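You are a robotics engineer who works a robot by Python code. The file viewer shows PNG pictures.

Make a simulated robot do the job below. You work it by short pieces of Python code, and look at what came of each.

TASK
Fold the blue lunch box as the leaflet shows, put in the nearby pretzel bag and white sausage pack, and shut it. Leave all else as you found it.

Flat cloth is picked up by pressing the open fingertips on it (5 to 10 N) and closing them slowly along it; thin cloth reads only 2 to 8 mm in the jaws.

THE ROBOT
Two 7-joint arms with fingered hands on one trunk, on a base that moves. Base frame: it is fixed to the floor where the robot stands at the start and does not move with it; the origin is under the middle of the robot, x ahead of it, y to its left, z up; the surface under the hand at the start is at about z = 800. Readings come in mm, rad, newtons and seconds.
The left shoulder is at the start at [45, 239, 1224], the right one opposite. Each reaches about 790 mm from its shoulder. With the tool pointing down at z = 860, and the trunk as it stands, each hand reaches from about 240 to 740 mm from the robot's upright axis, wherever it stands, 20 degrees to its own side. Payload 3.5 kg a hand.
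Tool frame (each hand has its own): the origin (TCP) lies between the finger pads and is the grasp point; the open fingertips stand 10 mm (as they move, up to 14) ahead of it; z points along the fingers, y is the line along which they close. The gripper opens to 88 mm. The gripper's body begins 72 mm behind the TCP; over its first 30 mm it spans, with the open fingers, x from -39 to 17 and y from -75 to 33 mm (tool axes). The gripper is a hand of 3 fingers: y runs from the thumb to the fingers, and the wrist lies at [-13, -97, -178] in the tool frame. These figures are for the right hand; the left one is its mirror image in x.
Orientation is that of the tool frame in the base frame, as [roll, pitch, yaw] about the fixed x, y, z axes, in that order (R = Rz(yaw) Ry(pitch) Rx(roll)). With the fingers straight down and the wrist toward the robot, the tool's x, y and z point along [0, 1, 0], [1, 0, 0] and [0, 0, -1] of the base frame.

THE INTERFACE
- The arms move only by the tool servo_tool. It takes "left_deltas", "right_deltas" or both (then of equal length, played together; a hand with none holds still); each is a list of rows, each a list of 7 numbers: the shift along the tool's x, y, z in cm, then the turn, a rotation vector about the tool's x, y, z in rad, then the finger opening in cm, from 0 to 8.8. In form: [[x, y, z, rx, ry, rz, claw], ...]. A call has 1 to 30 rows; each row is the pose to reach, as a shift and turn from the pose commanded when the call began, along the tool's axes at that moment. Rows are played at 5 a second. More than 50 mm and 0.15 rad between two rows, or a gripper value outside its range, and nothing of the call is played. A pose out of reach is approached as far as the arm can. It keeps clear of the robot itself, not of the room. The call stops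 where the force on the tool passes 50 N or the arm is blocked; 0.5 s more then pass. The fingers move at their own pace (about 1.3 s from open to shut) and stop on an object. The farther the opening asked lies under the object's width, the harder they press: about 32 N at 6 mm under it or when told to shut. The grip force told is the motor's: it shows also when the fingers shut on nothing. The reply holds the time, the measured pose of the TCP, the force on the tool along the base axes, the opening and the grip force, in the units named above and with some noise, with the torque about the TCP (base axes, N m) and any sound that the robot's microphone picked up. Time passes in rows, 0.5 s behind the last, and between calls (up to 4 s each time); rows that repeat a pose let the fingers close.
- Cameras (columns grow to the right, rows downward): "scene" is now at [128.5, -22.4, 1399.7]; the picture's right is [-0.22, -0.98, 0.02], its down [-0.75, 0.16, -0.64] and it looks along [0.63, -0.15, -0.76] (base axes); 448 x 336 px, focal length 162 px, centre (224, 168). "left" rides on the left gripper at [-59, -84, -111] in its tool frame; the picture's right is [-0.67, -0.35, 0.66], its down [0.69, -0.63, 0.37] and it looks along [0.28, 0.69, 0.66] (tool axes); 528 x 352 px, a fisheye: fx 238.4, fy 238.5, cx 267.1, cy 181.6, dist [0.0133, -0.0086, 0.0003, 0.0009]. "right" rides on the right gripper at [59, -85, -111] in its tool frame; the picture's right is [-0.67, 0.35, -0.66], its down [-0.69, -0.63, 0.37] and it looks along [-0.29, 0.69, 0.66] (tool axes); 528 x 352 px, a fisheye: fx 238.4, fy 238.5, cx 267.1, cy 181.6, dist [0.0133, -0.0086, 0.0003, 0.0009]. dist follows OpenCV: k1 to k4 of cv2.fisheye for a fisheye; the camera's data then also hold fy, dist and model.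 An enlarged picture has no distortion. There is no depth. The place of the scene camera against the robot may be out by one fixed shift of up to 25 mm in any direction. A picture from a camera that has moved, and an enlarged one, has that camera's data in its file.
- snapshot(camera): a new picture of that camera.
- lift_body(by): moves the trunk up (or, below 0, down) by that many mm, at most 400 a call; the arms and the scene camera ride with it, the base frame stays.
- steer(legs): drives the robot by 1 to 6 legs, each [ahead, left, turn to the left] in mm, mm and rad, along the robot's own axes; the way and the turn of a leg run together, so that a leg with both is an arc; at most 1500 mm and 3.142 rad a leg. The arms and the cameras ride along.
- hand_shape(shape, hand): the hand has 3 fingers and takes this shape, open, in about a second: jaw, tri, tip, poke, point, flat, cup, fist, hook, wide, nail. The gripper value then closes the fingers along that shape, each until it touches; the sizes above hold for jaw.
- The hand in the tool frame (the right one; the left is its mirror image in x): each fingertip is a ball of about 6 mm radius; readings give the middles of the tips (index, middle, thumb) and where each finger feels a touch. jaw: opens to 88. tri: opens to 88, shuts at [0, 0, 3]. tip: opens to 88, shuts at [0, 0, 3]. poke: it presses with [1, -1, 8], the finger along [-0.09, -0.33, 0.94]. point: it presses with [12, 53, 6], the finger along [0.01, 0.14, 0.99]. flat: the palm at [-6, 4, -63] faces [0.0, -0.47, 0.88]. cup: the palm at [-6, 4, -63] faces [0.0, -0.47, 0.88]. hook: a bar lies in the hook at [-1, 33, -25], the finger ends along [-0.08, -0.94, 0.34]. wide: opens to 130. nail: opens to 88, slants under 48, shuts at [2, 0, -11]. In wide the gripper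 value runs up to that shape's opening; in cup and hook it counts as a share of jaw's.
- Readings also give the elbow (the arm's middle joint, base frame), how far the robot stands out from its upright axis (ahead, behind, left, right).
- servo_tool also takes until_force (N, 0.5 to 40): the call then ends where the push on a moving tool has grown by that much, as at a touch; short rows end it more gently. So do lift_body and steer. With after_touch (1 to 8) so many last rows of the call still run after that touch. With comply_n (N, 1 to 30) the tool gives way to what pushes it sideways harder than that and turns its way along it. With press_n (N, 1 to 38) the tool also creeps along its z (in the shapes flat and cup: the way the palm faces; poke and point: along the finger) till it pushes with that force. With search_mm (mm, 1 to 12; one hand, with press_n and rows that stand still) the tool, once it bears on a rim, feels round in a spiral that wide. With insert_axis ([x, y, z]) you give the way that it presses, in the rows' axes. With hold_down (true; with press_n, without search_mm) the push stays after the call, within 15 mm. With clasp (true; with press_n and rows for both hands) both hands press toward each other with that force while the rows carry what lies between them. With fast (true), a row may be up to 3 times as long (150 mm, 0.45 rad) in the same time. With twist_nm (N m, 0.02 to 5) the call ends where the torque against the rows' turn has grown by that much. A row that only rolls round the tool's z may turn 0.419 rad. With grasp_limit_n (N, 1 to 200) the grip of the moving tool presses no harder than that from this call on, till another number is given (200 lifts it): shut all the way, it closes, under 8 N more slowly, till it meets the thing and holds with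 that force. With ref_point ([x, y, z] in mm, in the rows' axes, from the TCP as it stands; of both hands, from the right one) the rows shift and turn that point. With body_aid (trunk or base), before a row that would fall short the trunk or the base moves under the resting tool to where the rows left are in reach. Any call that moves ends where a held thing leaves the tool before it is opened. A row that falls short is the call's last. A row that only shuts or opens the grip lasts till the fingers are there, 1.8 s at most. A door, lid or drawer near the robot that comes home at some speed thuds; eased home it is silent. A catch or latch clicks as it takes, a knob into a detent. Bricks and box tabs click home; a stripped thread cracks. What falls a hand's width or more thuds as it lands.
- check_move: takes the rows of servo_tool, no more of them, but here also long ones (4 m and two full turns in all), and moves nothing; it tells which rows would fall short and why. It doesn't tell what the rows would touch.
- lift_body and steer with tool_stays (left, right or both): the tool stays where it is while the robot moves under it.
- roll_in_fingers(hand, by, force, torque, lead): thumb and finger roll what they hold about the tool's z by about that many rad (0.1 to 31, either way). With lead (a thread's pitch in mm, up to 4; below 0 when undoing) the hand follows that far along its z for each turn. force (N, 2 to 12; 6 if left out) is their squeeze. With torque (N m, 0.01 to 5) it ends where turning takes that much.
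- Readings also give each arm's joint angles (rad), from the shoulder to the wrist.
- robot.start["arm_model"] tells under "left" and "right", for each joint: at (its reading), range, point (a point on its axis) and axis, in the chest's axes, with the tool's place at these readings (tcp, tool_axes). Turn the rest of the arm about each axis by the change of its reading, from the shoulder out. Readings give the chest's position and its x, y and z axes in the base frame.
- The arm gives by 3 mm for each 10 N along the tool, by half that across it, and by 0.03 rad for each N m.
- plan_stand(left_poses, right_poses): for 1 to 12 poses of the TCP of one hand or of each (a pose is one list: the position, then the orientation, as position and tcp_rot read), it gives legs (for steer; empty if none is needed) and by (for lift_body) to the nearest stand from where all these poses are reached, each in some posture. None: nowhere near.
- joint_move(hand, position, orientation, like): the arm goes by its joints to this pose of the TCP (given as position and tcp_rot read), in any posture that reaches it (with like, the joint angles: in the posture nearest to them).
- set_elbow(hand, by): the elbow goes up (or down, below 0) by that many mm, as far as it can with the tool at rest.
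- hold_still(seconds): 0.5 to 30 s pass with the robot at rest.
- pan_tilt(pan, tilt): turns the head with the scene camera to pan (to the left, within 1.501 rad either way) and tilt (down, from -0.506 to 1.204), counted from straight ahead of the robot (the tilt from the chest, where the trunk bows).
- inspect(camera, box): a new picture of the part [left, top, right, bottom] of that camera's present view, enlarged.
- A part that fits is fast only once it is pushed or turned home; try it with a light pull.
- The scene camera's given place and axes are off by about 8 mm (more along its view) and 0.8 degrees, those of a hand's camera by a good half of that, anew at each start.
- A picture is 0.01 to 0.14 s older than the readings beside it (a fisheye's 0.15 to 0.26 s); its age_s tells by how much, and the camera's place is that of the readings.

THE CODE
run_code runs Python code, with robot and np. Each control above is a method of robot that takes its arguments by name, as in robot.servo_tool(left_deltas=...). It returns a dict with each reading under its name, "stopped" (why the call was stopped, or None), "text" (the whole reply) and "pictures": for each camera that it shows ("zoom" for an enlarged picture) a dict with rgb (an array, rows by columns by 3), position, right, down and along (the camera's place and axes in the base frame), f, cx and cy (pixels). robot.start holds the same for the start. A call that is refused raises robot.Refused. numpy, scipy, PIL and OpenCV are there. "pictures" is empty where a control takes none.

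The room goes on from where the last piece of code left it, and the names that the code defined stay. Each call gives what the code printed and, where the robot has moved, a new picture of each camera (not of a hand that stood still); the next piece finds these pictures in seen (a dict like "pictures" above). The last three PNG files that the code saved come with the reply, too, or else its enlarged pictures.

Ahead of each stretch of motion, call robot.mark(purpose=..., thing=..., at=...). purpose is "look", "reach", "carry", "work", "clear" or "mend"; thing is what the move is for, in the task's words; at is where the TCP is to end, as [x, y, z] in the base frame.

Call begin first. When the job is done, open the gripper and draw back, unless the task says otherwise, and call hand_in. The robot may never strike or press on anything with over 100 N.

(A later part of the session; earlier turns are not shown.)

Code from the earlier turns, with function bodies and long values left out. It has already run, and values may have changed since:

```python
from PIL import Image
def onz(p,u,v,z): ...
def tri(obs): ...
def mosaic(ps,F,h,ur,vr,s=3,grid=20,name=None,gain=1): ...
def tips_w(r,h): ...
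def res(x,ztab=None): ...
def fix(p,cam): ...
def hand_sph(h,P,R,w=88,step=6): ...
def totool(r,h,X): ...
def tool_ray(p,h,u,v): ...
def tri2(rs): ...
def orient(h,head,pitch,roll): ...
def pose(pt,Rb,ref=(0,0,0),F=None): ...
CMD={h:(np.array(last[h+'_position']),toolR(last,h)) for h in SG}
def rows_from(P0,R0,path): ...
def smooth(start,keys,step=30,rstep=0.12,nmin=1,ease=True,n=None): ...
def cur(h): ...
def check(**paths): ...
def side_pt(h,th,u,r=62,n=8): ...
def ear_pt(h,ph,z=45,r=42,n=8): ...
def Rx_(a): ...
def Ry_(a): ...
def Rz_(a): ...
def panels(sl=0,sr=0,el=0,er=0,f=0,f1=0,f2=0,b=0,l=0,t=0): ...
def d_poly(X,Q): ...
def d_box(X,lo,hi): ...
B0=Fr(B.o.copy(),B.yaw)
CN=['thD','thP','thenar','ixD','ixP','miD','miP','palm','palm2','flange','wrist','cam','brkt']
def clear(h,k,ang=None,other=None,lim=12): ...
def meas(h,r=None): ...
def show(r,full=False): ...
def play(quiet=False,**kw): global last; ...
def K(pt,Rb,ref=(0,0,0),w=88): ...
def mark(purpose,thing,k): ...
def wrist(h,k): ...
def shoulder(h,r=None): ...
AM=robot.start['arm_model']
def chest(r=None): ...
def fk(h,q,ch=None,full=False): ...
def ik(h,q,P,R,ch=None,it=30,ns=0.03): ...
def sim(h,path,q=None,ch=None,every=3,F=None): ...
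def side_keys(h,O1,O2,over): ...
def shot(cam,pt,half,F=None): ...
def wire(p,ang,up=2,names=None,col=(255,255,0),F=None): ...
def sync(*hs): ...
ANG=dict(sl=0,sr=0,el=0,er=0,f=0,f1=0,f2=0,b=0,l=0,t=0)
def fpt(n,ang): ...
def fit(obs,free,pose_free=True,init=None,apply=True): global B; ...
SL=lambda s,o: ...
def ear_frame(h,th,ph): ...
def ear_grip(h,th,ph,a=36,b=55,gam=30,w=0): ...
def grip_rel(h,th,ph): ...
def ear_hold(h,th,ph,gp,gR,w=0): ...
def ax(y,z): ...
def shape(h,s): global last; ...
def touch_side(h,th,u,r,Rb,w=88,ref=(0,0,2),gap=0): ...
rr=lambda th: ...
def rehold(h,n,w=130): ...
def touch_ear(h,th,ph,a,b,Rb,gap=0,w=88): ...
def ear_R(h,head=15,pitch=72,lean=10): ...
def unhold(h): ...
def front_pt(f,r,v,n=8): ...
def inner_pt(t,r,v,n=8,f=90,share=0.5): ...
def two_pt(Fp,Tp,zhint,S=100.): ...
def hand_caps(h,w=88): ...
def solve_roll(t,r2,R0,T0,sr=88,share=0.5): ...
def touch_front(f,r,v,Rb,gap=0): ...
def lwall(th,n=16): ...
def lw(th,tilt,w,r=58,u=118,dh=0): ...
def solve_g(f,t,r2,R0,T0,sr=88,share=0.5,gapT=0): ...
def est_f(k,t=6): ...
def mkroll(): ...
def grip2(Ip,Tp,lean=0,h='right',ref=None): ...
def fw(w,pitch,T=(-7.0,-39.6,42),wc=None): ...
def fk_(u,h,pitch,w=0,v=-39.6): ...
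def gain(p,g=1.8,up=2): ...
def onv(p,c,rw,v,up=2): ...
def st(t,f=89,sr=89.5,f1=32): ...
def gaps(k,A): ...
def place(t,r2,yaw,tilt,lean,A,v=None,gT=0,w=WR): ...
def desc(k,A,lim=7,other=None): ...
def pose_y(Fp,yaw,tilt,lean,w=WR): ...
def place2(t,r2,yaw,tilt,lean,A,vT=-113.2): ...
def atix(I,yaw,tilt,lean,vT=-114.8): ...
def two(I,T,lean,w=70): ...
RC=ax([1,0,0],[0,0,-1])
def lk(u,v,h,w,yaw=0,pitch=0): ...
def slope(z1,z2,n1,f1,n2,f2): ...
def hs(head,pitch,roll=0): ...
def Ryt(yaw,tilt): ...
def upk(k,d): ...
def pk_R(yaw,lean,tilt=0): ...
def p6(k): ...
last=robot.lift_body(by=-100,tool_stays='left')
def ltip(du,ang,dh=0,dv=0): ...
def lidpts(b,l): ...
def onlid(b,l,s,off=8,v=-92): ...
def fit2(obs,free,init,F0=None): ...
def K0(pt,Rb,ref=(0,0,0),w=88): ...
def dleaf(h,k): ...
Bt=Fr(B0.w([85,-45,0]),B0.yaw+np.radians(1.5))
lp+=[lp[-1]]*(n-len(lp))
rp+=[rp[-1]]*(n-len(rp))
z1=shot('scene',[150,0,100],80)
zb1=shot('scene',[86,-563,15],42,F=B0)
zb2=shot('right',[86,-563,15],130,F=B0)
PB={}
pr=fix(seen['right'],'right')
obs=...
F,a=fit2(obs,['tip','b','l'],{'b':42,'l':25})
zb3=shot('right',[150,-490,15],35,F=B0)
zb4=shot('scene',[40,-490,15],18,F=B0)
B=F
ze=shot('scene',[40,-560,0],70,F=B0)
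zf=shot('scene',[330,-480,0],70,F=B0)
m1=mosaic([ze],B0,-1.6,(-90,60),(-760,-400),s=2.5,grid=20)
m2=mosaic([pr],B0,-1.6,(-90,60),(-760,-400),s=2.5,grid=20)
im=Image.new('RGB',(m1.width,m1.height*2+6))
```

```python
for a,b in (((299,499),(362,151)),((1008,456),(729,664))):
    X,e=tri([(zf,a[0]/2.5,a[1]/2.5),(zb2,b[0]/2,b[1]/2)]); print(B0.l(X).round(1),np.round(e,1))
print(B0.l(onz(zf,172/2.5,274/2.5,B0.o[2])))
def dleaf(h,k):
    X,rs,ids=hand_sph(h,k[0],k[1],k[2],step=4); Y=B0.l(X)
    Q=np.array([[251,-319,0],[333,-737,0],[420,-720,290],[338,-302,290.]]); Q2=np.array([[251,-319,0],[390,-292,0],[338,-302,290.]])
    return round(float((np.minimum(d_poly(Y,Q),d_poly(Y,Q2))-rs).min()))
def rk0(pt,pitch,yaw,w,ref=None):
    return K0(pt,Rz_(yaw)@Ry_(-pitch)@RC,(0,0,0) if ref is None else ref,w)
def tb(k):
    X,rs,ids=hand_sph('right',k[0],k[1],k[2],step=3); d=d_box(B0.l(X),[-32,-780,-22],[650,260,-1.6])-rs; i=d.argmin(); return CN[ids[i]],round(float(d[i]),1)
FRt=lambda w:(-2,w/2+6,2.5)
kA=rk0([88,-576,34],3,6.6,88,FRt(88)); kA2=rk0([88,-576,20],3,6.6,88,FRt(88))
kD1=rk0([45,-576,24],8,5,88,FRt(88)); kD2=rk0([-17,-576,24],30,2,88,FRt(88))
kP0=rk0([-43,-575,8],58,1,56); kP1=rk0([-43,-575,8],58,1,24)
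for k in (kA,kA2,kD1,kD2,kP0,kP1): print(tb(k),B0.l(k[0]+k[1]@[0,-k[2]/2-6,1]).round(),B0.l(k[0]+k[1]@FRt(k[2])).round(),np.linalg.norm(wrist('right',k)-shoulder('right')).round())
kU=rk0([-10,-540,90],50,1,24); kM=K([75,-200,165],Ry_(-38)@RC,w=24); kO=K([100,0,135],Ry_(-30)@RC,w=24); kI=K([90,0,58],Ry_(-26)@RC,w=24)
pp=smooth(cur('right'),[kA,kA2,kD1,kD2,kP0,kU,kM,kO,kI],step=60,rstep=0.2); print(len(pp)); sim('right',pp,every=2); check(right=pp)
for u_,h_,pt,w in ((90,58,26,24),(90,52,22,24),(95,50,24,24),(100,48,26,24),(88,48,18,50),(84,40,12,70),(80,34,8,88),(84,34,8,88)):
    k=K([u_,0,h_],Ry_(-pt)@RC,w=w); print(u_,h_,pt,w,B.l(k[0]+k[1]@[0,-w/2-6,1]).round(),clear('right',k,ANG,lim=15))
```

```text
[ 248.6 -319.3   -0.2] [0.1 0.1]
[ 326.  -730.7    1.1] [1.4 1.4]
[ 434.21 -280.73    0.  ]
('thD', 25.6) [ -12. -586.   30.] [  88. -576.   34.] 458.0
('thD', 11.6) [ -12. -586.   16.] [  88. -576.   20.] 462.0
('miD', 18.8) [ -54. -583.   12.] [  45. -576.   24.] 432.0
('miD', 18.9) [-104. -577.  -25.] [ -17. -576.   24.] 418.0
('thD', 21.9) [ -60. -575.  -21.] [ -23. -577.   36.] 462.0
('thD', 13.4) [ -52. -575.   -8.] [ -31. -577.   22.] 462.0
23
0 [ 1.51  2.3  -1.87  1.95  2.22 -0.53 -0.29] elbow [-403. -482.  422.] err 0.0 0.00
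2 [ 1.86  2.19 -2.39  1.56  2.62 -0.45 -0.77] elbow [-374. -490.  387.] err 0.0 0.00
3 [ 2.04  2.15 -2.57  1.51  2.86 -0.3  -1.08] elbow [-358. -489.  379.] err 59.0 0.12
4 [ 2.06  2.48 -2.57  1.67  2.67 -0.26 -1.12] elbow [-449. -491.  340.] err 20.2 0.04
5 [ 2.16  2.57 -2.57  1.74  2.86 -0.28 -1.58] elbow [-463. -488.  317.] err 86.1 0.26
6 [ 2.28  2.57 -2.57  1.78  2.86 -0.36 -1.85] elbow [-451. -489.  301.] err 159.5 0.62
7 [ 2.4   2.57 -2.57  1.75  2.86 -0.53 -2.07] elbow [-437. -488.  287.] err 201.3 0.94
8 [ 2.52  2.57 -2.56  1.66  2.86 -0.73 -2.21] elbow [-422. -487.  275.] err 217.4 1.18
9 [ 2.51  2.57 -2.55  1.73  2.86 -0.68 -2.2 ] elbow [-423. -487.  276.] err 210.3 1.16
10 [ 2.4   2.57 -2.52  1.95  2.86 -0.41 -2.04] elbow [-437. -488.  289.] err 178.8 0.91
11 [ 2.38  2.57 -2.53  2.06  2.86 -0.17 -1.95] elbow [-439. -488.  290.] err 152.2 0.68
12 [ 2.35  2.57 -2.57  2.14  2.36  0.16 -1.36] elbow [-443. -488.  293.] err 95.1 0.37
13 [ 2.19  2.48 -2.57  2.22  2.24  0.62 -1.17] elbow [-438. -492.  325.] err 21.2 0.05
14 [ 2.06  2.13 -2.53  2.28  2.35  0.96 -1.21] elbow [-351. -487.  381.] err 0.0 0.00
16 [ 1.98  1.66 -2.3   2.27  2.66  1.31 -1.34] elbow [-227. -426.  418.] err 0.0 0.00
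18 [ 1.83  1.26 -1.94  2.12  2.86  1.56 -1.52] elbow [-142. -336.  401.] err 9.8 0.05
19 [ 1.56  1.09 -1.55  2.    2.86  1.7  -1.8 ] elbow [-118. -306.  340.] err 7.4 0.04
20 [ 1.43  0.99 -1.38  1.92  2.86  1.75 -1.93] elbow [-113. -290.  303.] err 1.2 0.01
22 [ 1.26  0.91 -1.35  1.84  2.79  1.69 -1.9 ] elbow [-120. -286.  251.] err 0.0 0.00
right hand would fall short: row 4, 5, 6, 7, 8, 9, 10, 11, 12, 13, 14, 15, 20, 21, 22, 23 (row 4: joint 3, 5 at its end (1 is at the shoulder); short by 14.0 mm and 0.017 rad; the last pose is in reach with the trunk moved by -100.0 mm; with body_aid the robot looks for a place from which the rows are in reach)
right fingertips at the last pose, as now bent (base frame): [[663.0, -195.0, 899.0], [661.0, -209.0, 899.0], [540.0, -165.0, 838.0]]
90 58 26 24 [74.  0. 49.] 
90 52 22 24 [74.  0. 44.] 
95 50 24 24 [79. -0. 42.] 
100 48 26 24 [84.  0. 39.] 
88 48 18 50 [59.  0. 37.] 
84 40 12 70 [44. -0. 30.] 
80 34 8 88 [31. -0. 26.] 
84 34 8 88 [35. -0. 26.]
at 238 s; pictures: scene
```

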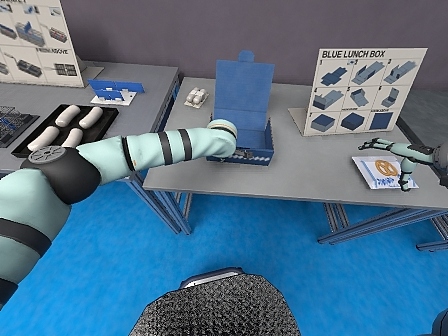

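```python
def sols(h,k,n=60,ch=None,seed=0):
    rng=np.random.default_rng(seed); rg=np.array(AM[h]['range']); out=[]
    for i in range(n):
        q,e,er=ik(h,rg[:,0]+rng.uniform(0.1,0.9,7)*(rg[:,1]-rg[:,0]),k[0],k[1],ch,it=40,ns=0)
        if e<1 and er<0.01: out.append(q)
    return out
def margin(h,q):
    rg=np.array(AM[h]['range']); return np.minimum(q-rg[:,0],rg[:,1]-q).min()
for nm,k in (('A',kA2),('D2',kD2),('P',kP0),('I',kI)):
    S=sols('right',k,70); S.sort(key=lambda q:(q[5]>0,q[2])); print(nm)
    lastq=None
    for q in S:
        if lastq is None or abs(q[2]-lastq[2])>0.3 or (q[5]>0)!=(lastq[5]>0):
            print('  ',q.round(2),'elbow',fk('right',q,None,True)[2][3].round(),'m %.2f'%margin('right',q)); lastq=q
```

```text
A
   [ 1.74  2.04 -2.52  1.51 -2.86 -0.31 -1.48] elbow [  66. -529. 1196.] m 0.00
   [ 1.32  2.   -2.16  1.53 -2.62 -0.32 -1.65] elbow [  76. -528. 1203.] m 0.25
   [ 0.46  1.99 -1.37  1.54 -2.34 -0.36 -1.82] elbow [  88. -527. 1210.] m 0.53
   [-0.97  2.28 -0.36  1.47 -1.48 -0.75 -2.05] elbow [ 171. -494. 1225.] m 0.18
   [-1.01  1.71  0.37  1.47  2.86 -0.3  -0.94] elbow [  36. -537. 1173.] m 0.00
   [-0.27  0.96  0.71  1.51  1.63 -1.25 -0.05] elbow [ -11. -497.  968.] m 0.88
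   [ 0.24  0.59  1.16  1.54  1.37 -1.96 -0.1 ] elbow [ 102. -427.  877.] m 0.90
   [ 0.63  0.5   1.52  1.54  1.09 -2.29 -0.3 ] elbow [ 207. -392.  890.] m 0.58
   [ 1.17  0.61  2.02  1.53  0.31 -2.18 -0.98] elbow [ 314. -385.  998.] m 0.54
   [ 1.73  1.06  2.51  1.51 -0.74 -1.45 -1.81] elbow [ 300. -442. 1169.] m 0.05
   [ 1.64  2.02 -2.44  1.51  0.2   0.31  1.45] elbow [  69. -529. 1198.] m 0.13
   [ 1.27  2.   -2.11  1.53  0.39  0.33  1.31] elbow [  77. -528. 1204.] m 0.46
   [ 0.73  1.99 -1.61  1.54  0.55  0.35  1.19] elbow [  84. -527. 1208.] m 0.57
   [ 0.28  2.   -1.2   1.54  0.67  0.37  1.11] elbow [  90. -526. 1211.] m 0.57
   [-0.62  2.08 -0.45  1.49  0.99  0.49  0.88] elbow [ 119. -516. 1221.] m 0.48
   [-1.05  1.73  0.38  1.46 -0.3   0.29  1.95] elbow [  41. -536. 1178.] m 0.10
   [ 0.01  0.72  0.95  1.53 -2.67  1.67  2.07] elbow [  42. -458.  902.] m 0.20
   [0.89 0.52 1.77 1.54 2.19 2.33 0.85] elbow [ 268. -382.  931.] m 0.53
   [1.67 0.99 2.46 1.51 1.61 1.56 0.49] elbow [ 311. -432. 1150.] m 0.11
D2
   [ 1.11  1.92 -2.57  1.75 -0.99 -1.41 -2.57] elbow [  82. -533. 1188.] m 0.00
   [-0.23  1.92 -1.21  1.77 -0.94 -1.4  -2.58] elbow [  76. -534. 1188.] m 0.42
   [-0.8   0.75  0.62  1.75  2.4  -0.36 -1.2 ] elbow [-149. -439. 1005.] m 0.35
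   [-0.31  0.31  1.12  1.77  1.78 -1.16 -0.62] elbow [ -71. -355.  864.] m 0.71
   [ 0.01  0.21  1.45  1.78  1.71 -1.62 -0.55] elbow [  18. -332.  827.] m 0.61
   [ 0.34  0.23  1.79  1.78  1.67 -2.08 -0.5 ] elbow [ 115. -332.  828.] m 0.63
   [ 0.83  0.49  2.28  1.76  1.65 -2.86 -0.4 ] elbow [ 244. -377.  906.] m 0.00
   [ 1.11  1.92 -2.57  1.75  1.34  1.41 -0.24] elbow [  82. -533. 1188.] m 0.00
   [ 0.77  1.92 -2.22  1.76  1.36  1.4  -0.24] elbow [  80. -533. 1188.] m 0.35
   [ 0.    1.93 -1.44  1.78  1.4   1.4  -0.24] elbow [  77. -534. 1188.] m 0.64
   [-0.64  1.92 -0.78  1.76  1.43  1.39 -0.23] elbow [  74. -533. 1188.] m 0.51
   [-1.11  1.27  0.3   1.73  1.09  0.57  0.05] elbow [ -90. -509. 1131.] m 0.04
   [-0.71  0.64  0.71  1.75 -1.28  0.51  1.94] elbow [-145. -419.  971.] m 0.44
   [-0.05  0.22  1.39  1.78 -2.33  1.54  1.68] elbow [   1. -335.  831.] m 0.53
   [ 0.33  0.23  1.78  1.78 -2.86  2.06  1.25] elbow [ 112. -331.  828.] m 0.00
   [0.83 0.49 2.28 1.76 2.2  2.86 0.15] elbow [ 244. -377.  906.] m 0.00
P
   [ 0.54  1.61 -2.13  1.55 -0.31 -2.3  -2.15] elbow [ 108. -540. 1100.] m 0.44
   [-0.61  0.58  0.56  1.53 -2.86 -0.73 -2.17] elbow [-126. -407.  937.] m 0.00
   [-0.29  0.25  1.05  1.55  2.49 -0.98 -1.42] elbow [ -64. -338.  853.] m 0.37
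   [-0.06  0.16  1.35  1.55  2.23 -1.27 -1.17] elbow [  -2. -316.  826.] m 0.56
   [ 0.23  0.15  1.72  1.55  2.07 -1.67 -0.96] elbow [  80. -311.  818.] m 0.55
   [ 0.51  0.25  2.08  1.55  2.   -2.12 -0.79] elbow [ 159. -329.  838.] m 0.48
   [ 0.78  0.5   2.48  1.53  2.1  -2.86 -0.44] elbow [ 229. -379.  896.] m 0.00
   [ 0.83  1.5  -2.57  1.53  1.13  2.57 -0.8 ] elbow [ 147. -532. 1088.] m 0.00
   [-0.01  1.64 -1.42  1.55  1.16  2.04 -0.59] elbow [  63. -544. 1105.] m 0.83
   [-0.52  1.54 -0.7   1.54  1.13  1.75 -0.49] elbow [   9. -539. 1100.] m 0.63
   [-0.77  1.23 -0.11  1.52  0.95  1.3  -0.28] elbow [ -70. -513. 1066.] m 0.38
   [-0.74  0.9   0.24  1.52  0.59  0.93  0.04] elbow [-119. -466. 1008.] m 0.41
   [-0.58  0.54  0.61  1.53 -0.21  0.73  0.68] elbow [-124. -400.  928.] m 0.57
   [-0.32  0.28  1.    1.55 -1.08  0.93  1.18] elbow [ -73. -343.  860.] m 0.68
   [ 0.04  0.14  1.48  1.55 -1.78  1.4   1.25] elbow [  26. -311.  820.] m 0.54
   [ 0.29  0.16  1.8   1.55 -2.18  1.76  1.13] elbow [  97. -313.  820.] m 0.56
   [0.75 0.46 2.43 1.54 2.86 2.71 0.29] elbow [ 222. -370.  886.] m 0.00
I
   [ 1.93  0.76 -2.25  1.83  0.85 -1.43  2.82] elbow [ 366. -318. 1199.] m 0.18
   [ 1.67  0.89 -1.89  1.84  0.8  -1.57  2.6 ] elbow [ 355. -368. 1144.] m 0.41
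   [ 1.28  0.91 -1.38  1.84  0.68 -1.69  2.28] elbow [ 327. -401. 1057.] m 0.67
   [ 0.83  0.67 -0.74  1.83  0.42 -1.71  1.77] elbow [ 274. -378.  935.] m 0.69
   [ 0.55 -0.05 -0.05  1.81 -0.11 -1.38  0.84] elbow [ 198. -206.  842.] m 0.35
   [ 0.59 -0.4   0.26  1.81 -0.29 -1.14  0.41] elbow [ 185. -114.  863.] m 0.01
   [ 1.21  0.9  -1.28  1.84  2.76  1.7  -1.96] elbow [ 320. -403. 1040.] m 0.10
   [ 0.56  0.07 -0.15  1.81  2.27  1.45 -2.99] elbow [ 207. -238.  843.] m 0.01
   [ 0.57 -0.29  0.16  1.81  2.22  1.22  3.  ] elbow [ 187. -141.  853.] m 0.00
at 238 s; pictures: none, as the robot has not moved
```

```python
q0=np.array(last['right_joint angles'])
kH=rk0([86,-574,85],3,6.6,88,FRt(88))
for like in ([-0.27,0.96,0.71,1.51,1.63,-1.25,-0.05],[-0.55,1.3,0.5,1.5,1.9,-0.8,-0.2]):
    q2,e,er=ik('right',like,kH[0],kH[1],it=60,ns=0); print(q2.round(2),e)
    for s in np.linspace(0,1,9):
        q=q0+(q2-q0)*s; P,R,ps_,_=fk('right',q,None,True); print('  ',round(s,2),B0.l(P).round(),(B0.R.T@R[:,2]).round(2),'el',ps_[3].round(),dleaf('right',(P,R,130)),tb((P,R,130)))
    pp=smooth(kH,[kA2,kD1,kD2,kP0,kU,kM,kO,kI],step=35,rstep=0.13); sim('right',pp,q=q2,every=3)
```

```text
[-0.35  1.07  0.81  1.59  1.74 -1.35  0.08] 3.26540580689313e-13
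   0.0 [  11. -426.  120.] [ 0.01 -0.   -1.  ] el [  -2. -506. 1234.] 209 ('miD', 125.7)
   0.12 [  51. -401.  129.] [ 0.01 -0.14 -0.99] el [  49. -514. 1239.] 170 ('ixD', 130.4)
   0.25 [  84. -361.  128.] [ 0.04 -0.2  -0.98] el [  93. -522. 1222.] 135 ('ixD', 126.1)
   0.38 [ 108. -323.  122.] [ 0.07 -0.19 -0.98] el [ 123. -529. 1190.] 121 ('ixD', 121.2)
   0.5 [ 125. -303.  118.] [ 0.09 -0.13 -0.99] el [ 134. -534. 1146.] 116 ('ixD', 120.1)
   0.62 [ 135. -315.  114.] [ 0.1  -0.06 -0.99] el [ 124. -537. 1099.] 97 ('thD', 119.2)
   0.75 [ 134. -368.  107.] [ 0.1  -0.01 -1.  ] el [  94. -536. 1055.] 84 ('thD', 108.9)
   0.88 [ 107. -460.   95.] [ 0.08  0.02 -1.  ] el [  44. -529. 1021.] 120 ('thD', 96.4)
   1.0 [  36. -578.   85.] [ 0.05  0.01 -1.  ] el [ -18. -513. 1003.] 205 ('thD', 88.5)
0 [-0.32  1.02  0.77  1.56  1.69 -1.31  0.03] elbow [-417. -483.  185.] err 0.0 0.00
3 [-0.4   0.78  0.84  1.69  1.62 -1.2  -0.12] elbow [-472. -455.  143.] err 0.0 0.00
6 [-0.41  0.38  1.03  1.77  1.79 -1.04 -0.62] elbow [-531. -373.   81.] err 0.0 0.00
9 [-0.22  0.21  1.19  1.64  2.14 -1.1  -1.08] elbow [-499. -322.   41.] err 0.0 0.00
12 [-0.18  0.2   1.2   1.76  2.07 -1.04 -0.99] elbow [-486. -316.   35.] err 0.0 0.00
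15 [-0.22  0.3   1.04  2.04  1.61 -0.88 -0.49] elbow [-488. -342.   47.] err 0.0 0.00
18 [-0.07  0.32  0.88  2.22  1.14 -1.01 -0.02] elbow [-436. -332.   35.] err 0.0 0.00
21 [ 0.2   0.27  0.66  2.29  0.78 -1.27  0.27] elbow [-359. -286.   24.] err 0.0 0.00
24 [ 0.41  0.16  0.44  2.25  0.48 -1.43  0.42] elbow [-304. -224.   28.] err 0.0 0.00
27 [ 0.57  0.02  0.2   2.12  0.16 -1.49  0.57] elbow [-281. -158.   41.] err 0.0 0.00
30 [ 0.67 -0.07  0.02  1.92 -0.06 -1.5   0.75] elbow [-270. -116.   57.] err 0.0 0.00
33 [ 0.58 -0.03 -0.06  1.83 -0.08 -1.43  0.86] elbow [-286. -137.   43.] err 0.0 0.00
34 [ 0.55 -0.01 -0.08  1.81 -0.09 -1.41  0.89] elbow [-291. -145.   39.] err 0.0 0.00
[-0.75  1.35  0.72  1.57  1.95 -0.86 -0.06] 3.410605131648481e-13
   0.0 [  11. -426.  120.] [ 0.01 -0.   -1.  ] el [  -2. -506. 1234.] 209 ('miD', 125.7)
   0.12 [  42. -417.  124.] [ 0.   -0.12 -0.99] el [  41. -511. 1245.] 178 ('ixD', 125.6)
   0.25 [  69. -393.  114.] [-0.   -0.16 -0.99] el [  79. -517. 1236.] 147 ('ixD', 113.3)
   0.38 [  87. -367.   97.] [-0.   -0.15 -0.99] el [ 104. -525. 1211.] 122 ('ixD', 96.2)
   0.5 [  98. -353.   80.] [-0.01 -0.09 -1.  ] el [ 111. -533. 1178.] 107 ('miD', 80.9)
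   0.62 [ 102. -362.   67.] [-0.01 -0.02 -1.  ] el [  99. -540. 1143.] 99 ('miD', 70.2)
   0.75 [  98. -404.   60.] [-0.    0.03 -1.  ] el [  69. -543. 1116.] 106 ('miD', 65.8)
   0.88 [  79. -478.   63.] [ 0.02  0.05 -1.  ] el [  23. -541. 1101.] 138 ('thD', 67.8)
   1.0 [  36. -578.   85.] [ 0.05  0.01 -1.  ] el [ -31. -531. 1105.] 205 ('thD', 88.5)
0 [-0.66  1.32  0.62  1.54  1.91 -0.83 -0.09] elbow [-422. -510.  285.] err 0.0 0.00
3 [-0.7   1.07  0.65  1.67  1.76 -0.72 -0.19] elbow [-481. -497.  239.] err 0.0 0.00
6 [-0.62  0.55  0.82  1.76  1.93 -0.69 -0.75] elbow [-560. -416.  137.] err 0.0 0.00
9 [-0.34  0.28  1.04  1.63  2.26 -0.93 -1.2 ] elbow [-525. -344.   60.] err 0.0 0.00
12 [-0.29  0.26  1.08  1.76  2.16 -0.89 -1.09] elbow [-511. -336.   51.] err 0.0 0.00
15 [-0.39  0.42  0.9   2.04  1.61 -0.62 -0.51] elbow [-520. -380.   82.] err 0.0 0.00
18 [-0.19  0.44  0.79  2.21  1.05 -0.84  0.1 ] elbow [-459. -370.   58.] err 0.0 0.00
21 [ 0.12  0.39  0.59  2.29  0.73 -1.19  0.41] elbow [-371. -324.   35.] err 0.0 0.00
24 [ 0.37  0.28  0.36  2.25  0.48 -1.41  0.56] elbow [-306. -261.   33.] err 0.0 0.00
27 [ 0.55  0.12  0.13  2.12  0.19 -1.52  0.69] elbow [-273. -187.   42.] err 0.0 0.00
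30 [ 0.67  0.01 -0.04  1.92 -0.01 -1.55  0.85] elbow [-259. -136.   57.] err 0.0 0.00
33 [ 0.59  0.04 -0.11  1.83 -0.04 -1.47  0.94] elbow [-276. -152.   44.] err 0.0 0.00
34 [ 0.56  0.05 -0.14  1.81 -0.05 -1.44  0.97] elbow [-282. -159.   40.] err 0.0 0.00
at 238 s; pictures: none, as the robot has not moved
```

```python
mark('reach','pretzel bag',kA2)
last=robot.set_elbow(hand='right',by=-230); show(last); print(last['right_joint angles'],last['right_elbow'])
sync('right')
pp=smooth(cur('right'),[kA,kA2,kD1,kD2,kP0,kU,kM,kO,kI],step=50,rstep=0.17); print(len(pp)); sim('right',pp,every=3); r=check(right=pp)
```

```text
t 239.9 stopped: None
  | left_touch: [[-6.4, 1.2, 1.6], [9.0, 3.4, 1.4], [-0.2, -6.4, 0.9]]
  | right hand out of reach, approached as far as the arm can: row 1
  left tcp [ 6.09 56.15 10.93] F [-2.95 -0.97 10.9 ] w 7.8 g 24.5 tips [[12.2, 51.0, 8.8], [13.0, 65.9, 9.8], [-3.8, 56.3, 11.0]]
  right tcp [ -66.73 -383.14  118.33] F [0.12 0.66 0.  ] w 129.4 g 0.0 tips [[-4.0, -352.5, 130.5], [2.1, -364.8, 130.0], [-132.3, -409.7, 130.8]]
[2.386, 2.56, -2.309, 2.082, 1.775, -1.098, 0.195] [-35.6, -509.2, 1101.3]
28
0 [ 2.33  2.53 -2.29  1.95  1.86 -1.02  0.06] elbow [-434. -492.  310.] err 0.0 0.00
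3 [ 2.47  2.48 -2.57  1.5   1.98 -0.76 -0.29] elbow [-409. -491.  297.] err 11.3 0.02
4 [ 2.52  2.57 -2.57  1.51  1.88 -0.73 -0.3 ] elbow [-421. -487.  275.] err 30.4 0.05
5 [ 2.18  2.57 -2.57  1.67  2.24 -0.36 -0.73] elbow [-461. -488.  314.] err 12.1 0.02
6 [ 2.13  2.57 -2.57  1.73  2.86 -0.27 -1.52] elbow [-465. -488.  320.] err 68.0 0.19
7 [ 2.23  2.57 -2.57  1.78  2.86 -0.32 -1.76] elbow [-455. -488.  307.] err 137.6 0.49
8 [ 2.34  2.57 -2.57  1.78  2.86 -0.43 -1.96] elbow [-444. -489.  294.] err 181.8 0.77
9 [ 2.43  2.57 -2.57  1.73  2.86 -0.59 -2.12] elbow [-432. -488.  283.] err 207.3 1.02
10 [ 2.53  2.57 -2.56  1.65  2.86 -0.76 -2.22] elbow [-420. -487.  274.] err 220.3 1.21
11 [ 2.52  2.57 -2.55  1.71  2.86 -0.7  -2.21] elbow [-421. -487.  275.] err 212.7 1.18
12 [ 2.42  2.57 -2.53  1.9   2.86 -0.49 -2.09] elbow [-434. -488.  286.] err 186.6 0.99
13 [ 2.38  2.57 -2.53  2.01  2.86 -0.29 -1.99] elbow [-438. -488.  290.] err 166.4 0.80
14 [ 2.38  2.57 -2.54  2.1   2.86 -0.07 -1.91] elbow [-439. -488.  290.] err 138.5 0.59
15 [ 2.25  2.57 -2.57  2.15  2.05  0.33 -1.01] elbow [-454. -489.  305.] err 55.9 0.19
18 [ 1.94  1.97 -2.37  2.3   2.44  1.1  -1.25] elbow [-307. -474.  398.] err 0.0 0.00
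21 [ 1.88  1.48 -2.09  2.22  2.8   1.44 -1.44] elbow [-183. -389.  412.] err 0.0 0.00
22 [ 1.82  1.3  -1.94  2.15  2.86  1.55 -1.52] elbow [-148. -348.  401.] err 5.7 0.03
23 [ 1.62  1.16 -1.63  2.05  2.86  1.67 -1.73] elbow [-125. -320.  356.] err 8.4 0.04
24 [ 1.48  1.03 -1.43  1.95  2.86  1.74 -1.89] elbow [-114. -296.  316.] err 2.0 0.01
27 [ 1.26  0.91 -1.34  1.85  2.78  1.7  -1.91] elbow [-120. -287.  248.] err 0.0 0.00
right hand would fall short: row 5, 6, 7, 8, 9, 10, 11, 12, 13, 14, 15, 16, 17, 18, 24, 25, 26, 27, 28 (row 5: joint 3, 5 at its end (1 is at the shoulder); short by 10.0 mm and 0.017 rad; the last pose is in reach with the trunk moved by -100.0 mm; with body_aid the robot looks for a place from which the rows are in reach)
right fingertips at the last pose, as now bent (base frame): [[664.0, -193.0, 903.0], [661.0, -207.0, 903.0], [540.0, -163.0, 843.0]]
at 240 s; pictures: scene
```

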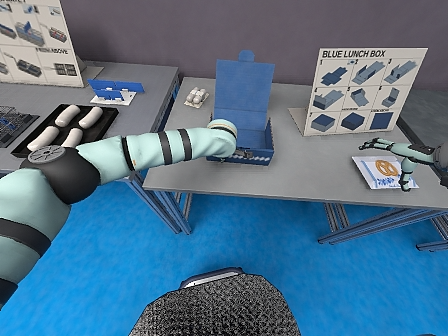

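```python
q0=np.array(last['right_joint angles'])
def jpath(h,q0,q2,w,n=9):
    P0=fk(h,q0)[0]; P1=fk(h,q2)[0]; d=(P1-P0)/np.linalg.norm(P1-P0)
    for s in np.linspace(0,1,n):
        q=q0+(q2-q0)*s; P,R,ps_,_=fk(h,q,None,True); print('  ',round(s,2),B0.l(P).round(),'off',np.linalg.norm(np.cross(P-P0,d)).round(),(B0.R.T@R[:,2]).round(2),'el',ps_[3].round(),dleaf(h,(P,R,w)),tb((P,R,w)),clear(h,(P,R,w),ANG,lim=60))
for like in ([-0.27,0.96,0.71,1.51,1.63,-1.25,-0.05],[-0.55,1.3,0.5,1.5,1.9,-0.8,-0.2],[0.1,0.7,1.0,1.53,1.4,-1.8,-0.05]):
    q2,e,er=ik('right',like,kH[0],kH[1],it=60,ns=0); print(q2.round(2),e); jpath('right',q0,q2,130)
```

```text
[-0.36  1.07  0.81  1.59  1.74 -1.35  0.08] 3.457650183405701e-13
   0.0 [  11. -426.  120.] off 0.0 [ 0.01 -0.   -1.  ] el [ -35. -508. 1100.] 209 ('miD', 125.2) 
   0.12 [  38. -484.  192.] off 86.0 [ 0.05 -0.31 -0.95] el [ -15. -516. 1174.] 213 ('ixD', 190.5) 
   0.25 [  85. -472.  243.] off 148.0 [ 0.11 -0.49 -0.86] el [  33. -519. 1220.] 183 ('ixD', 234.8) 
   0.38 [ 130. -418.  251.] off 177.0 [ 0.19 -0.53 -0.82] el [  91. -521. 1227.] 135 ('ixD', 239.7) 
   0.5 [ 159. -361.  227.] off 184.0 [ 0.23 -0.47 -0.85] el [ 136. -525. 1196.] 95 ('ixD', 216.7) 
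   0.62 [ 167. -333.  189.] off 178.0 [ 0.2  -0.33 -0.92] el [ 152. -531. 1140.] 82 ('ixD', 185.9) 
   0.75 [ 159. -358.  150.] off 159.0 [ 0.14 -0.17 -0.97] el [ 130. -535. 1077.] 72 ('ixD', 154.4) 
   0.88 [ 125. -444.  111.] off 110.0 [ 0.08 -0.04 -1.  ] el [  70. -531. 1026.] 105 ('thD', 113.8) 
   1.0 [  36. -578.   85.] off 0.0 [ 0.05  0.01 -1.  ] el [ -18. -513. 1003.] 205 ('thD', 88.5) 
[-0.75  1.35  0.72  1.57  1.95 -0.86 -0.06] 2.604892696897332e-13
   0.0 [  11. -426.  120.] off 0.0 [ 0.01 -0.   -1.  ] el [ -35. -508. 1100.] 209 ('miD', 125.2) 
   0.12 [  26. -491.  177.] off 71.0 [ 0.02 -0.25 -0.97] el [ -27. -512. 1175.] 222 ('ixD', 176.7) 
   0.25 [  62. -493.  216.] off 117.0 [ 0.05 -0.41 -0.91] el [  13. -513. 1225.] 199 ('ixD', 209.6) 
   0.38 [ 103. -455.  214.] off 133.0 [ 0.08 -0.46 -0.88] el [  64. -516. 1239.] 154 ('ixD', 203.7) 
   0.5 [ 128. -409.  178.] off 132.0 [ 0.09 -0.4  -0.91] el [ 105. -523. 1218.] 113 ('ixD', 168.6) 
   0.62 [ 133. -382.  132.] off 128.0 [ 0.05 -0.27 -0.96] el [ 118. -533. 1176.] 92 ('ixD', 127.3) 
   0.75 [ 122. -396.   93.] off 118.0 [ 0.01 -0.11 -0.99] el [  96. -541. 1130.] 92 ('ixD', 95.3) 
   0.88 [  94. -463.   73.] off 83.0 [ 0.01  0.   -1.  ] el [  42. -543. 1101.] 124 ('miD', 78.6) 
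   1.0 [  36. -578.   85.] off 0.0 [ 0.05  0.01 -1.  ] el [ -31. -531. 1105.] 205 ('thD', 88.5) 
[ 0.07  0.78  1.05  1.61  1.59 -1.94  0.13] 2.0495186137532011e-13
   0.0 [  11. -426.  120.] off 0.0 [ 0.01 -0.   -1.  ] el [ -35. -508. 1100.] 209 ('miD', 125.2) 
   0.12 [  52. -478.  216.] off 111.0 [ 0.09 -0.37 -0.92] el [  -4. -520. 1175.] 207 ('ixD', 213.6) 
   0.25 [ 106. -448.  292.] off 199.0 [ 0.21 -0.58 -0.79] el [  54. -522. 1219.] 174 ('ixD', 283.0) 
   0.38 [ 153. -378.  327.] off 247.0 [ 0.35 -0.61 -0.71] el [ 120. -520. 1223.] 132 ('ixD', 314.9) 
   0.5 [ 180. -314.  329.] off 263.0 [ 0.44 -0.53 -0.72] el [ 175. -517. 1189.] 118 ('ixD', 319.7) 
   0.62 [ 193. -295.  310.] off 259.0 [ 0.45 -0.4  -0.8 ] el [ 202. -515. 1125.] 114 ('ixD', 309.0) 
   0.75 [ 192. -340.  265.] off 232.0 [ 0.36 -0.26 -0.9 ] el [ 193. -510. 1046.] 82 ('thD', 264.6) 
   0.88 [ 153. -445.  186.] off 156.0 [ 0.22 -0.12 -0.97] el [ 144. -497.  970.] 105 ('thD', 183.2) 
   1.0 [  36. -578.   85.] off 0.0 [ 0.05  0.01 -1.  ] el [  61. -470.  914.] 205 ('thD', 88.5)
at 240 s; pictures: none, as the robot has not moved
```

```python
q2,e,er=ik('right',[-0.55,1.18,0.72,1.58,1.82,-1.08,0],kH[0],kH[1],it=60,ns=0); print(q2.round(2))
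mark('reach','pretzel bag',kH)
pz=p6(kH)
last=robot.joint_move(hand='right',position=pz[:3],orientation=pz[3:],like=[float(x) for x in q2]); show(last); print(last['right_joint angles'],last['right_elbow'])
sync('right')
pp=smooth(cur('right'),[kA,kA2,kD1,kD2,kP0,kU,kM,kO,kI],step=50,rstep=0.17); print(len(pp)); r=check(right=pp)
zc1=shot('right',[70,-560,10],170,F=B0); wire(zc1,None,2).save('zc1.png')
pr2=fix(robot.snapshot(camera='right')['pictures']['right'],'right')
mosaic([pr2],B0,7,(-70,200),(-700,-450),s=3,grid=20,name='m.png')
```

```text
[-0.55  1.21  0.75  1.58  1.83 -1.09  0.02]
t 244.2 stopped: None
  | left_touch: [[-6.7, 1.5, 1.8], [8.8, 3.4, 1.6], [-0.1, -7.2, 0.4]]
  left tcp [ 7.76 57.58  9.93] F [-0.21  0.36 10.  ] w 8.2 g 23.9 tips [[13.9, 52.5, 7.7], [14.6, 67.4, 8.8], [-1.8, 56.9, 9.5]]
  right tcp [ -41.39 -531.62   84.33] F [0.41 0.74 1.9 ] w 129.4 g 0.0 tips [[26.5, -518.4, 99.9], [29.2, -531.8, 99.4], [-112.1, -540.5, 93.3]]
[-0.552, 1.201, 0.749, 1.588, 1.822, -1.087, 0.019] [-34.4, -522.1, 1056.9]
25
right hand would fall short: row 21, 22, 23, 24, 25 (row 21: the arm would meet the other arm; short by 9.0 mm and 0.0 rad; the last pose is in reach with the trunk moved by -100.0 mm; with body_aid the robot looks for a place from which the rows are in reach)
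right fingertips at the last pose, as now bent (base frame): [[664.0, -199.0, 903.0], [661.0, -213.0, 902.0], [540.0, -168.0, 842.0]]
at 244 s; pictures: scene, right, zc1.png, m.png
```

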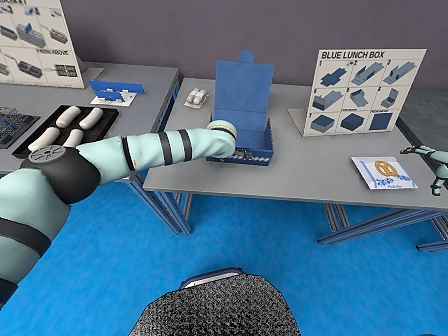

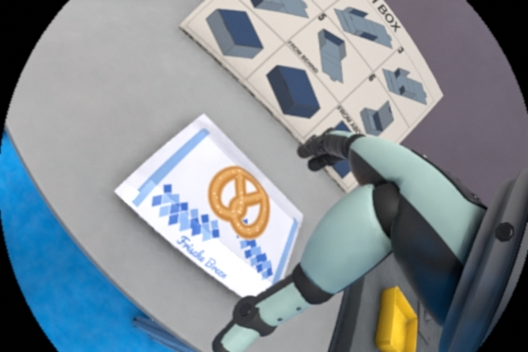

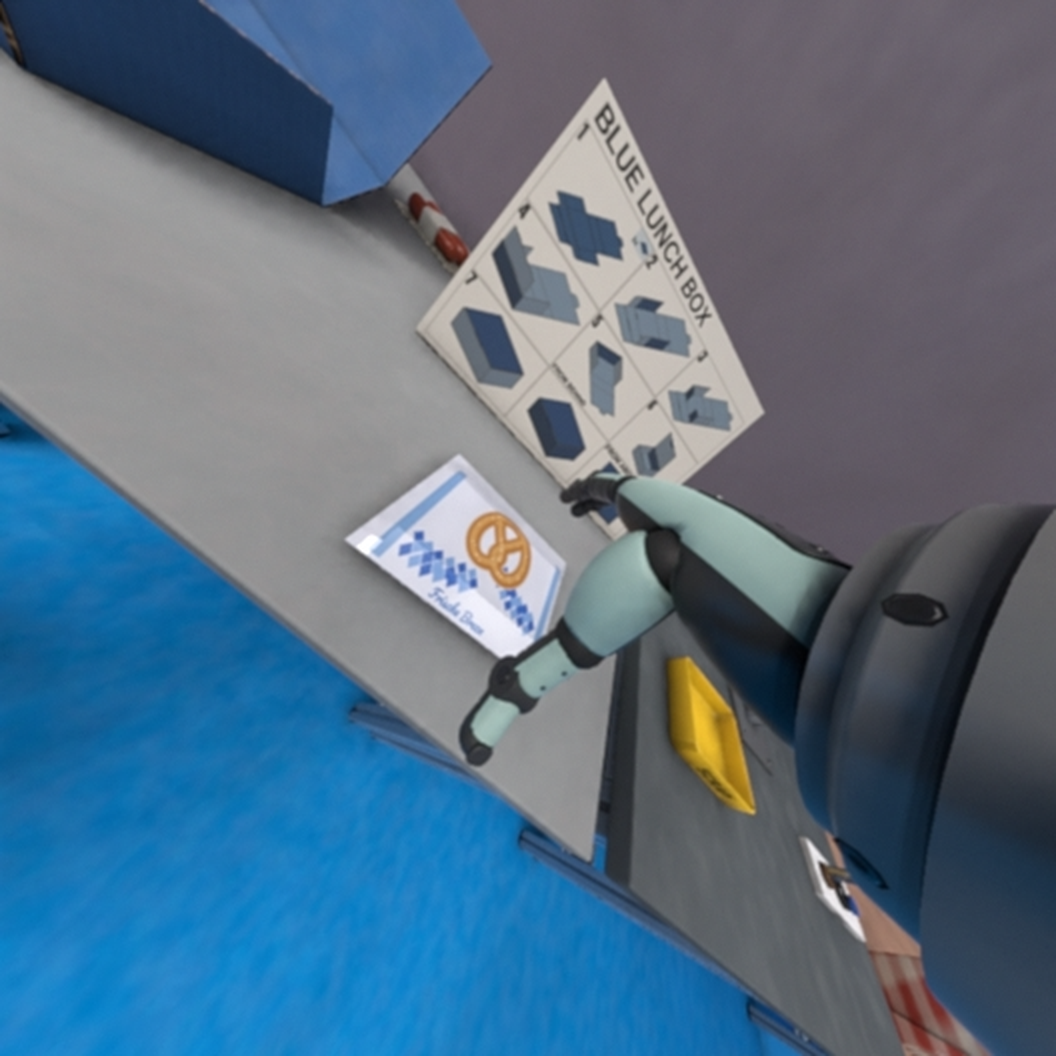

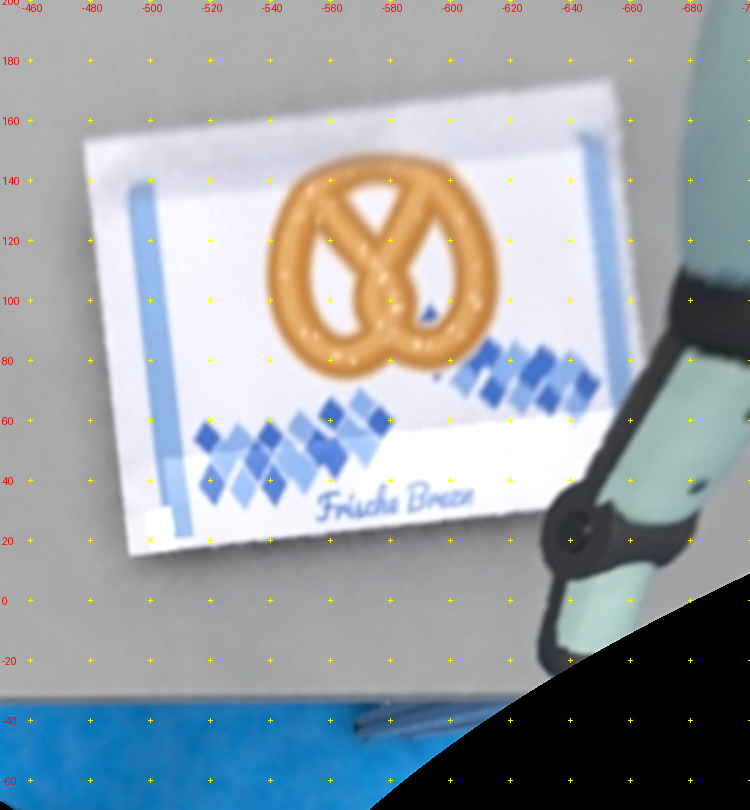

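```python
kA=rk0([88,-574,36],3,6.6,88,FRt(88)); kA2=rk0([88,-574,17],3,6.6,88,FRt(88))
mark('reach','pretzel bag',kA2)
play(right=smooth(cur('right'),[kA],n=5),quiet=True)
r=play(right=smooth(kA,[kA2],n=6,ease=False),until_force=2.5)
print(B0.l(tips_w(last,'right')).round(1))
if r['stopped']:
    f=B0.l(CMD['right'][0]+CMD['right'][1]@FRt(88)); print(f)
    hh=f[2]
    kD1=rk0([48,-574,hh],8,4.5,88,FRt(88)); kD2=rk0([-16,-574,hh],28,1,88,FRt(88))
    mark('work','pretzel bag (draw it over the table edge to pinch it)',kD2)
    play(right=smooth(cur('right'),[kD1,kD2],n=10),press_n=4)
    print(B0.l(tips_w(last,'right')).round(1),last['right_joint angles'])
    pr2=fix(robot.snapshot(camera='right')['pictures']['right'],'right'); ps2=shot('scene',[-10,-574,10],50,F=B0)
    m1=mosaic([pr2],B0,7,(-110,150),(-700,-450),s=2.5,grid=20); m2=mosaic([ps2],B0,7,(-110,150),(-700,-450),s=2.5,grid=20)
    im=Image.new('RGB',(m1.width*2+6,m1.height)); im.paste(m1,(0,0)); im.paste(m2,(m1.width+6,0)); im.save('m.png')
```

```text
t 248.0 stopped: stopped in row 6 (right hand): the force on the tool changed by as much as was asked; the commanded pose now lies on the row's line, as far along as the tool got
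  | left_touch: [[-5.6, 2.3, 1.9], [9.8, 3.9, 1.6], [0.4, -6.9, 1.2]]
  | right joints allow a turn about the tool's z of: [2.094, -1.745]
  | stopped in row 6 (right hand): the force on the tool changed by as much as was asked; the commanded pose now lies on the row's line, as far along as the tool got
  left tcp [ 7.95 55.86 11.03] F [ 0.25 -0.14  1.6 ] w 8.4 g 24.4 tips [[14.0, 50.8, 8.8], [14.4, 64.3, 9.6], [-1.6, 55.2, 10.6]]
  right tcp [ -40.09 -534.26   23.83] F [-0.04  0.51  0.9 ] w 88.7 g 0.1 tips [[8.5, -522.9, 25.1], [10.7, -536.4, 23.8], [-89.8, -540.4, 19.8]]
[[  86.3 -568.2   25.1]
 [  88.4 -581.8   23.8]
 [ -12.1 -584.6   19.8]]
[  87.58 -575.11   24.11]
t 250.5 stopped: None
  | left_touch: [[-6.2, 2.7, 1.3], [8.9, 3.2, 2.2], [-0.9, -6.4, 1.7]]
  | right joints allow a turn about the tool's z of: [0.175, -3.84]
  left tcp [ 8.03 55.57 10.93] F [1.85 2.21 2.3 ] w 8.4 g 24.6 tips [[14.1, 50.5, 8.7], [13.9, 64.7, 9.6], [-1.5, 54.9, 10.5]]
  right tcp [-136.09 -528.88   -0.67] F [ 2.9 -0.3  4. ] w 89.6 g 0.0 tips [[-91.5, -522.3, 21.0], [-88.6, -536.6, 21.2], [-179.8, -530.0, -25.4]]
[[ -13.6 -566.4   21. ]
 [ -10.9 -580.8   21.2]
 [-102.  -573.1  -25.4]] [-0.59, 0.506, 0.831, 1.792, 1.827, -0.712, -0.674]
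at 251 s; pictures: scene, right, m.png
```

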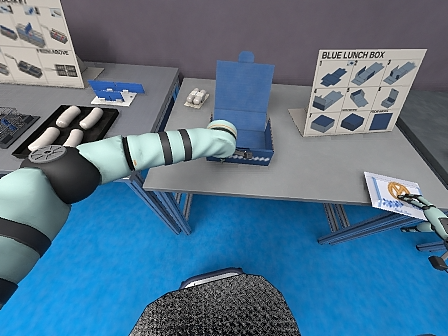

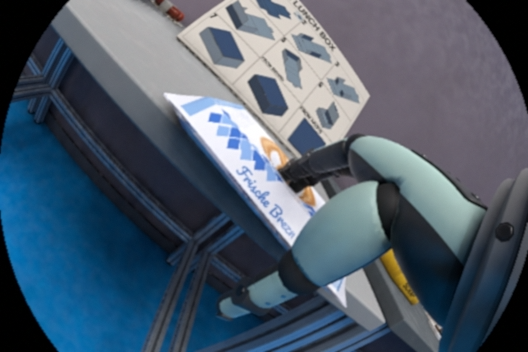

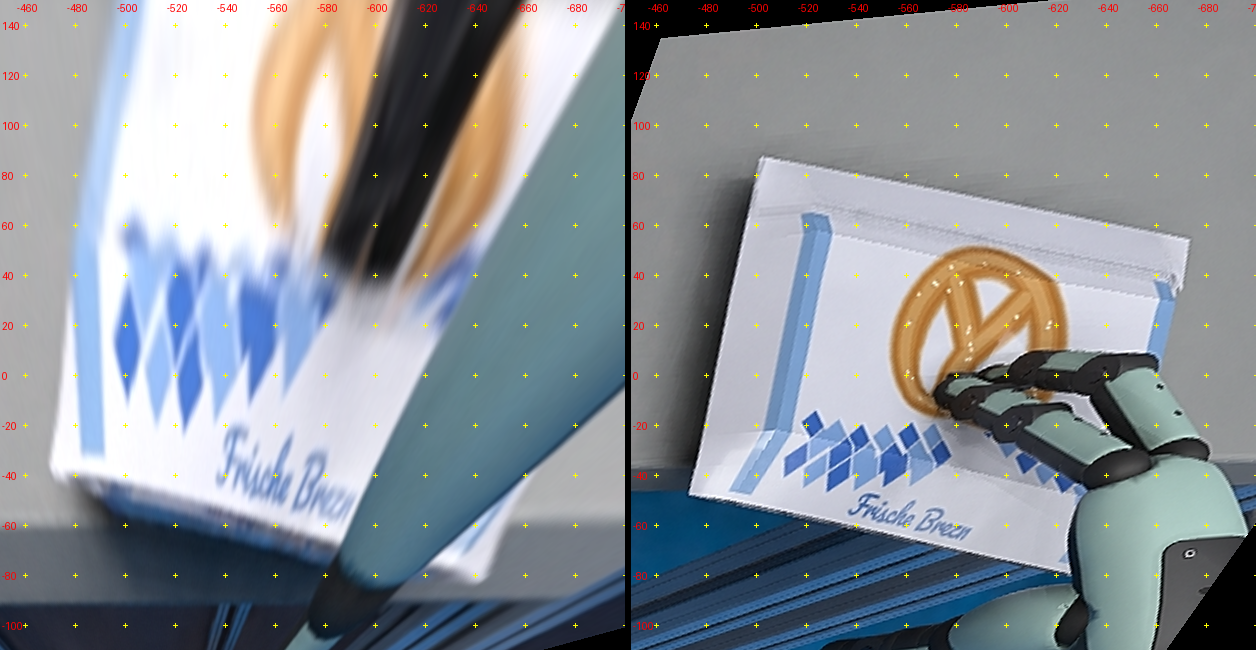

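```python
zc1=shot('right',[-50,-520,8],80,F=B0); gain(zc1,1.2,2).save('zc1.png')
wire(ps2,None,2.5).save('zc2.png')
```

```text
at 251 s; pictures: zc1.png, zc2.png
```

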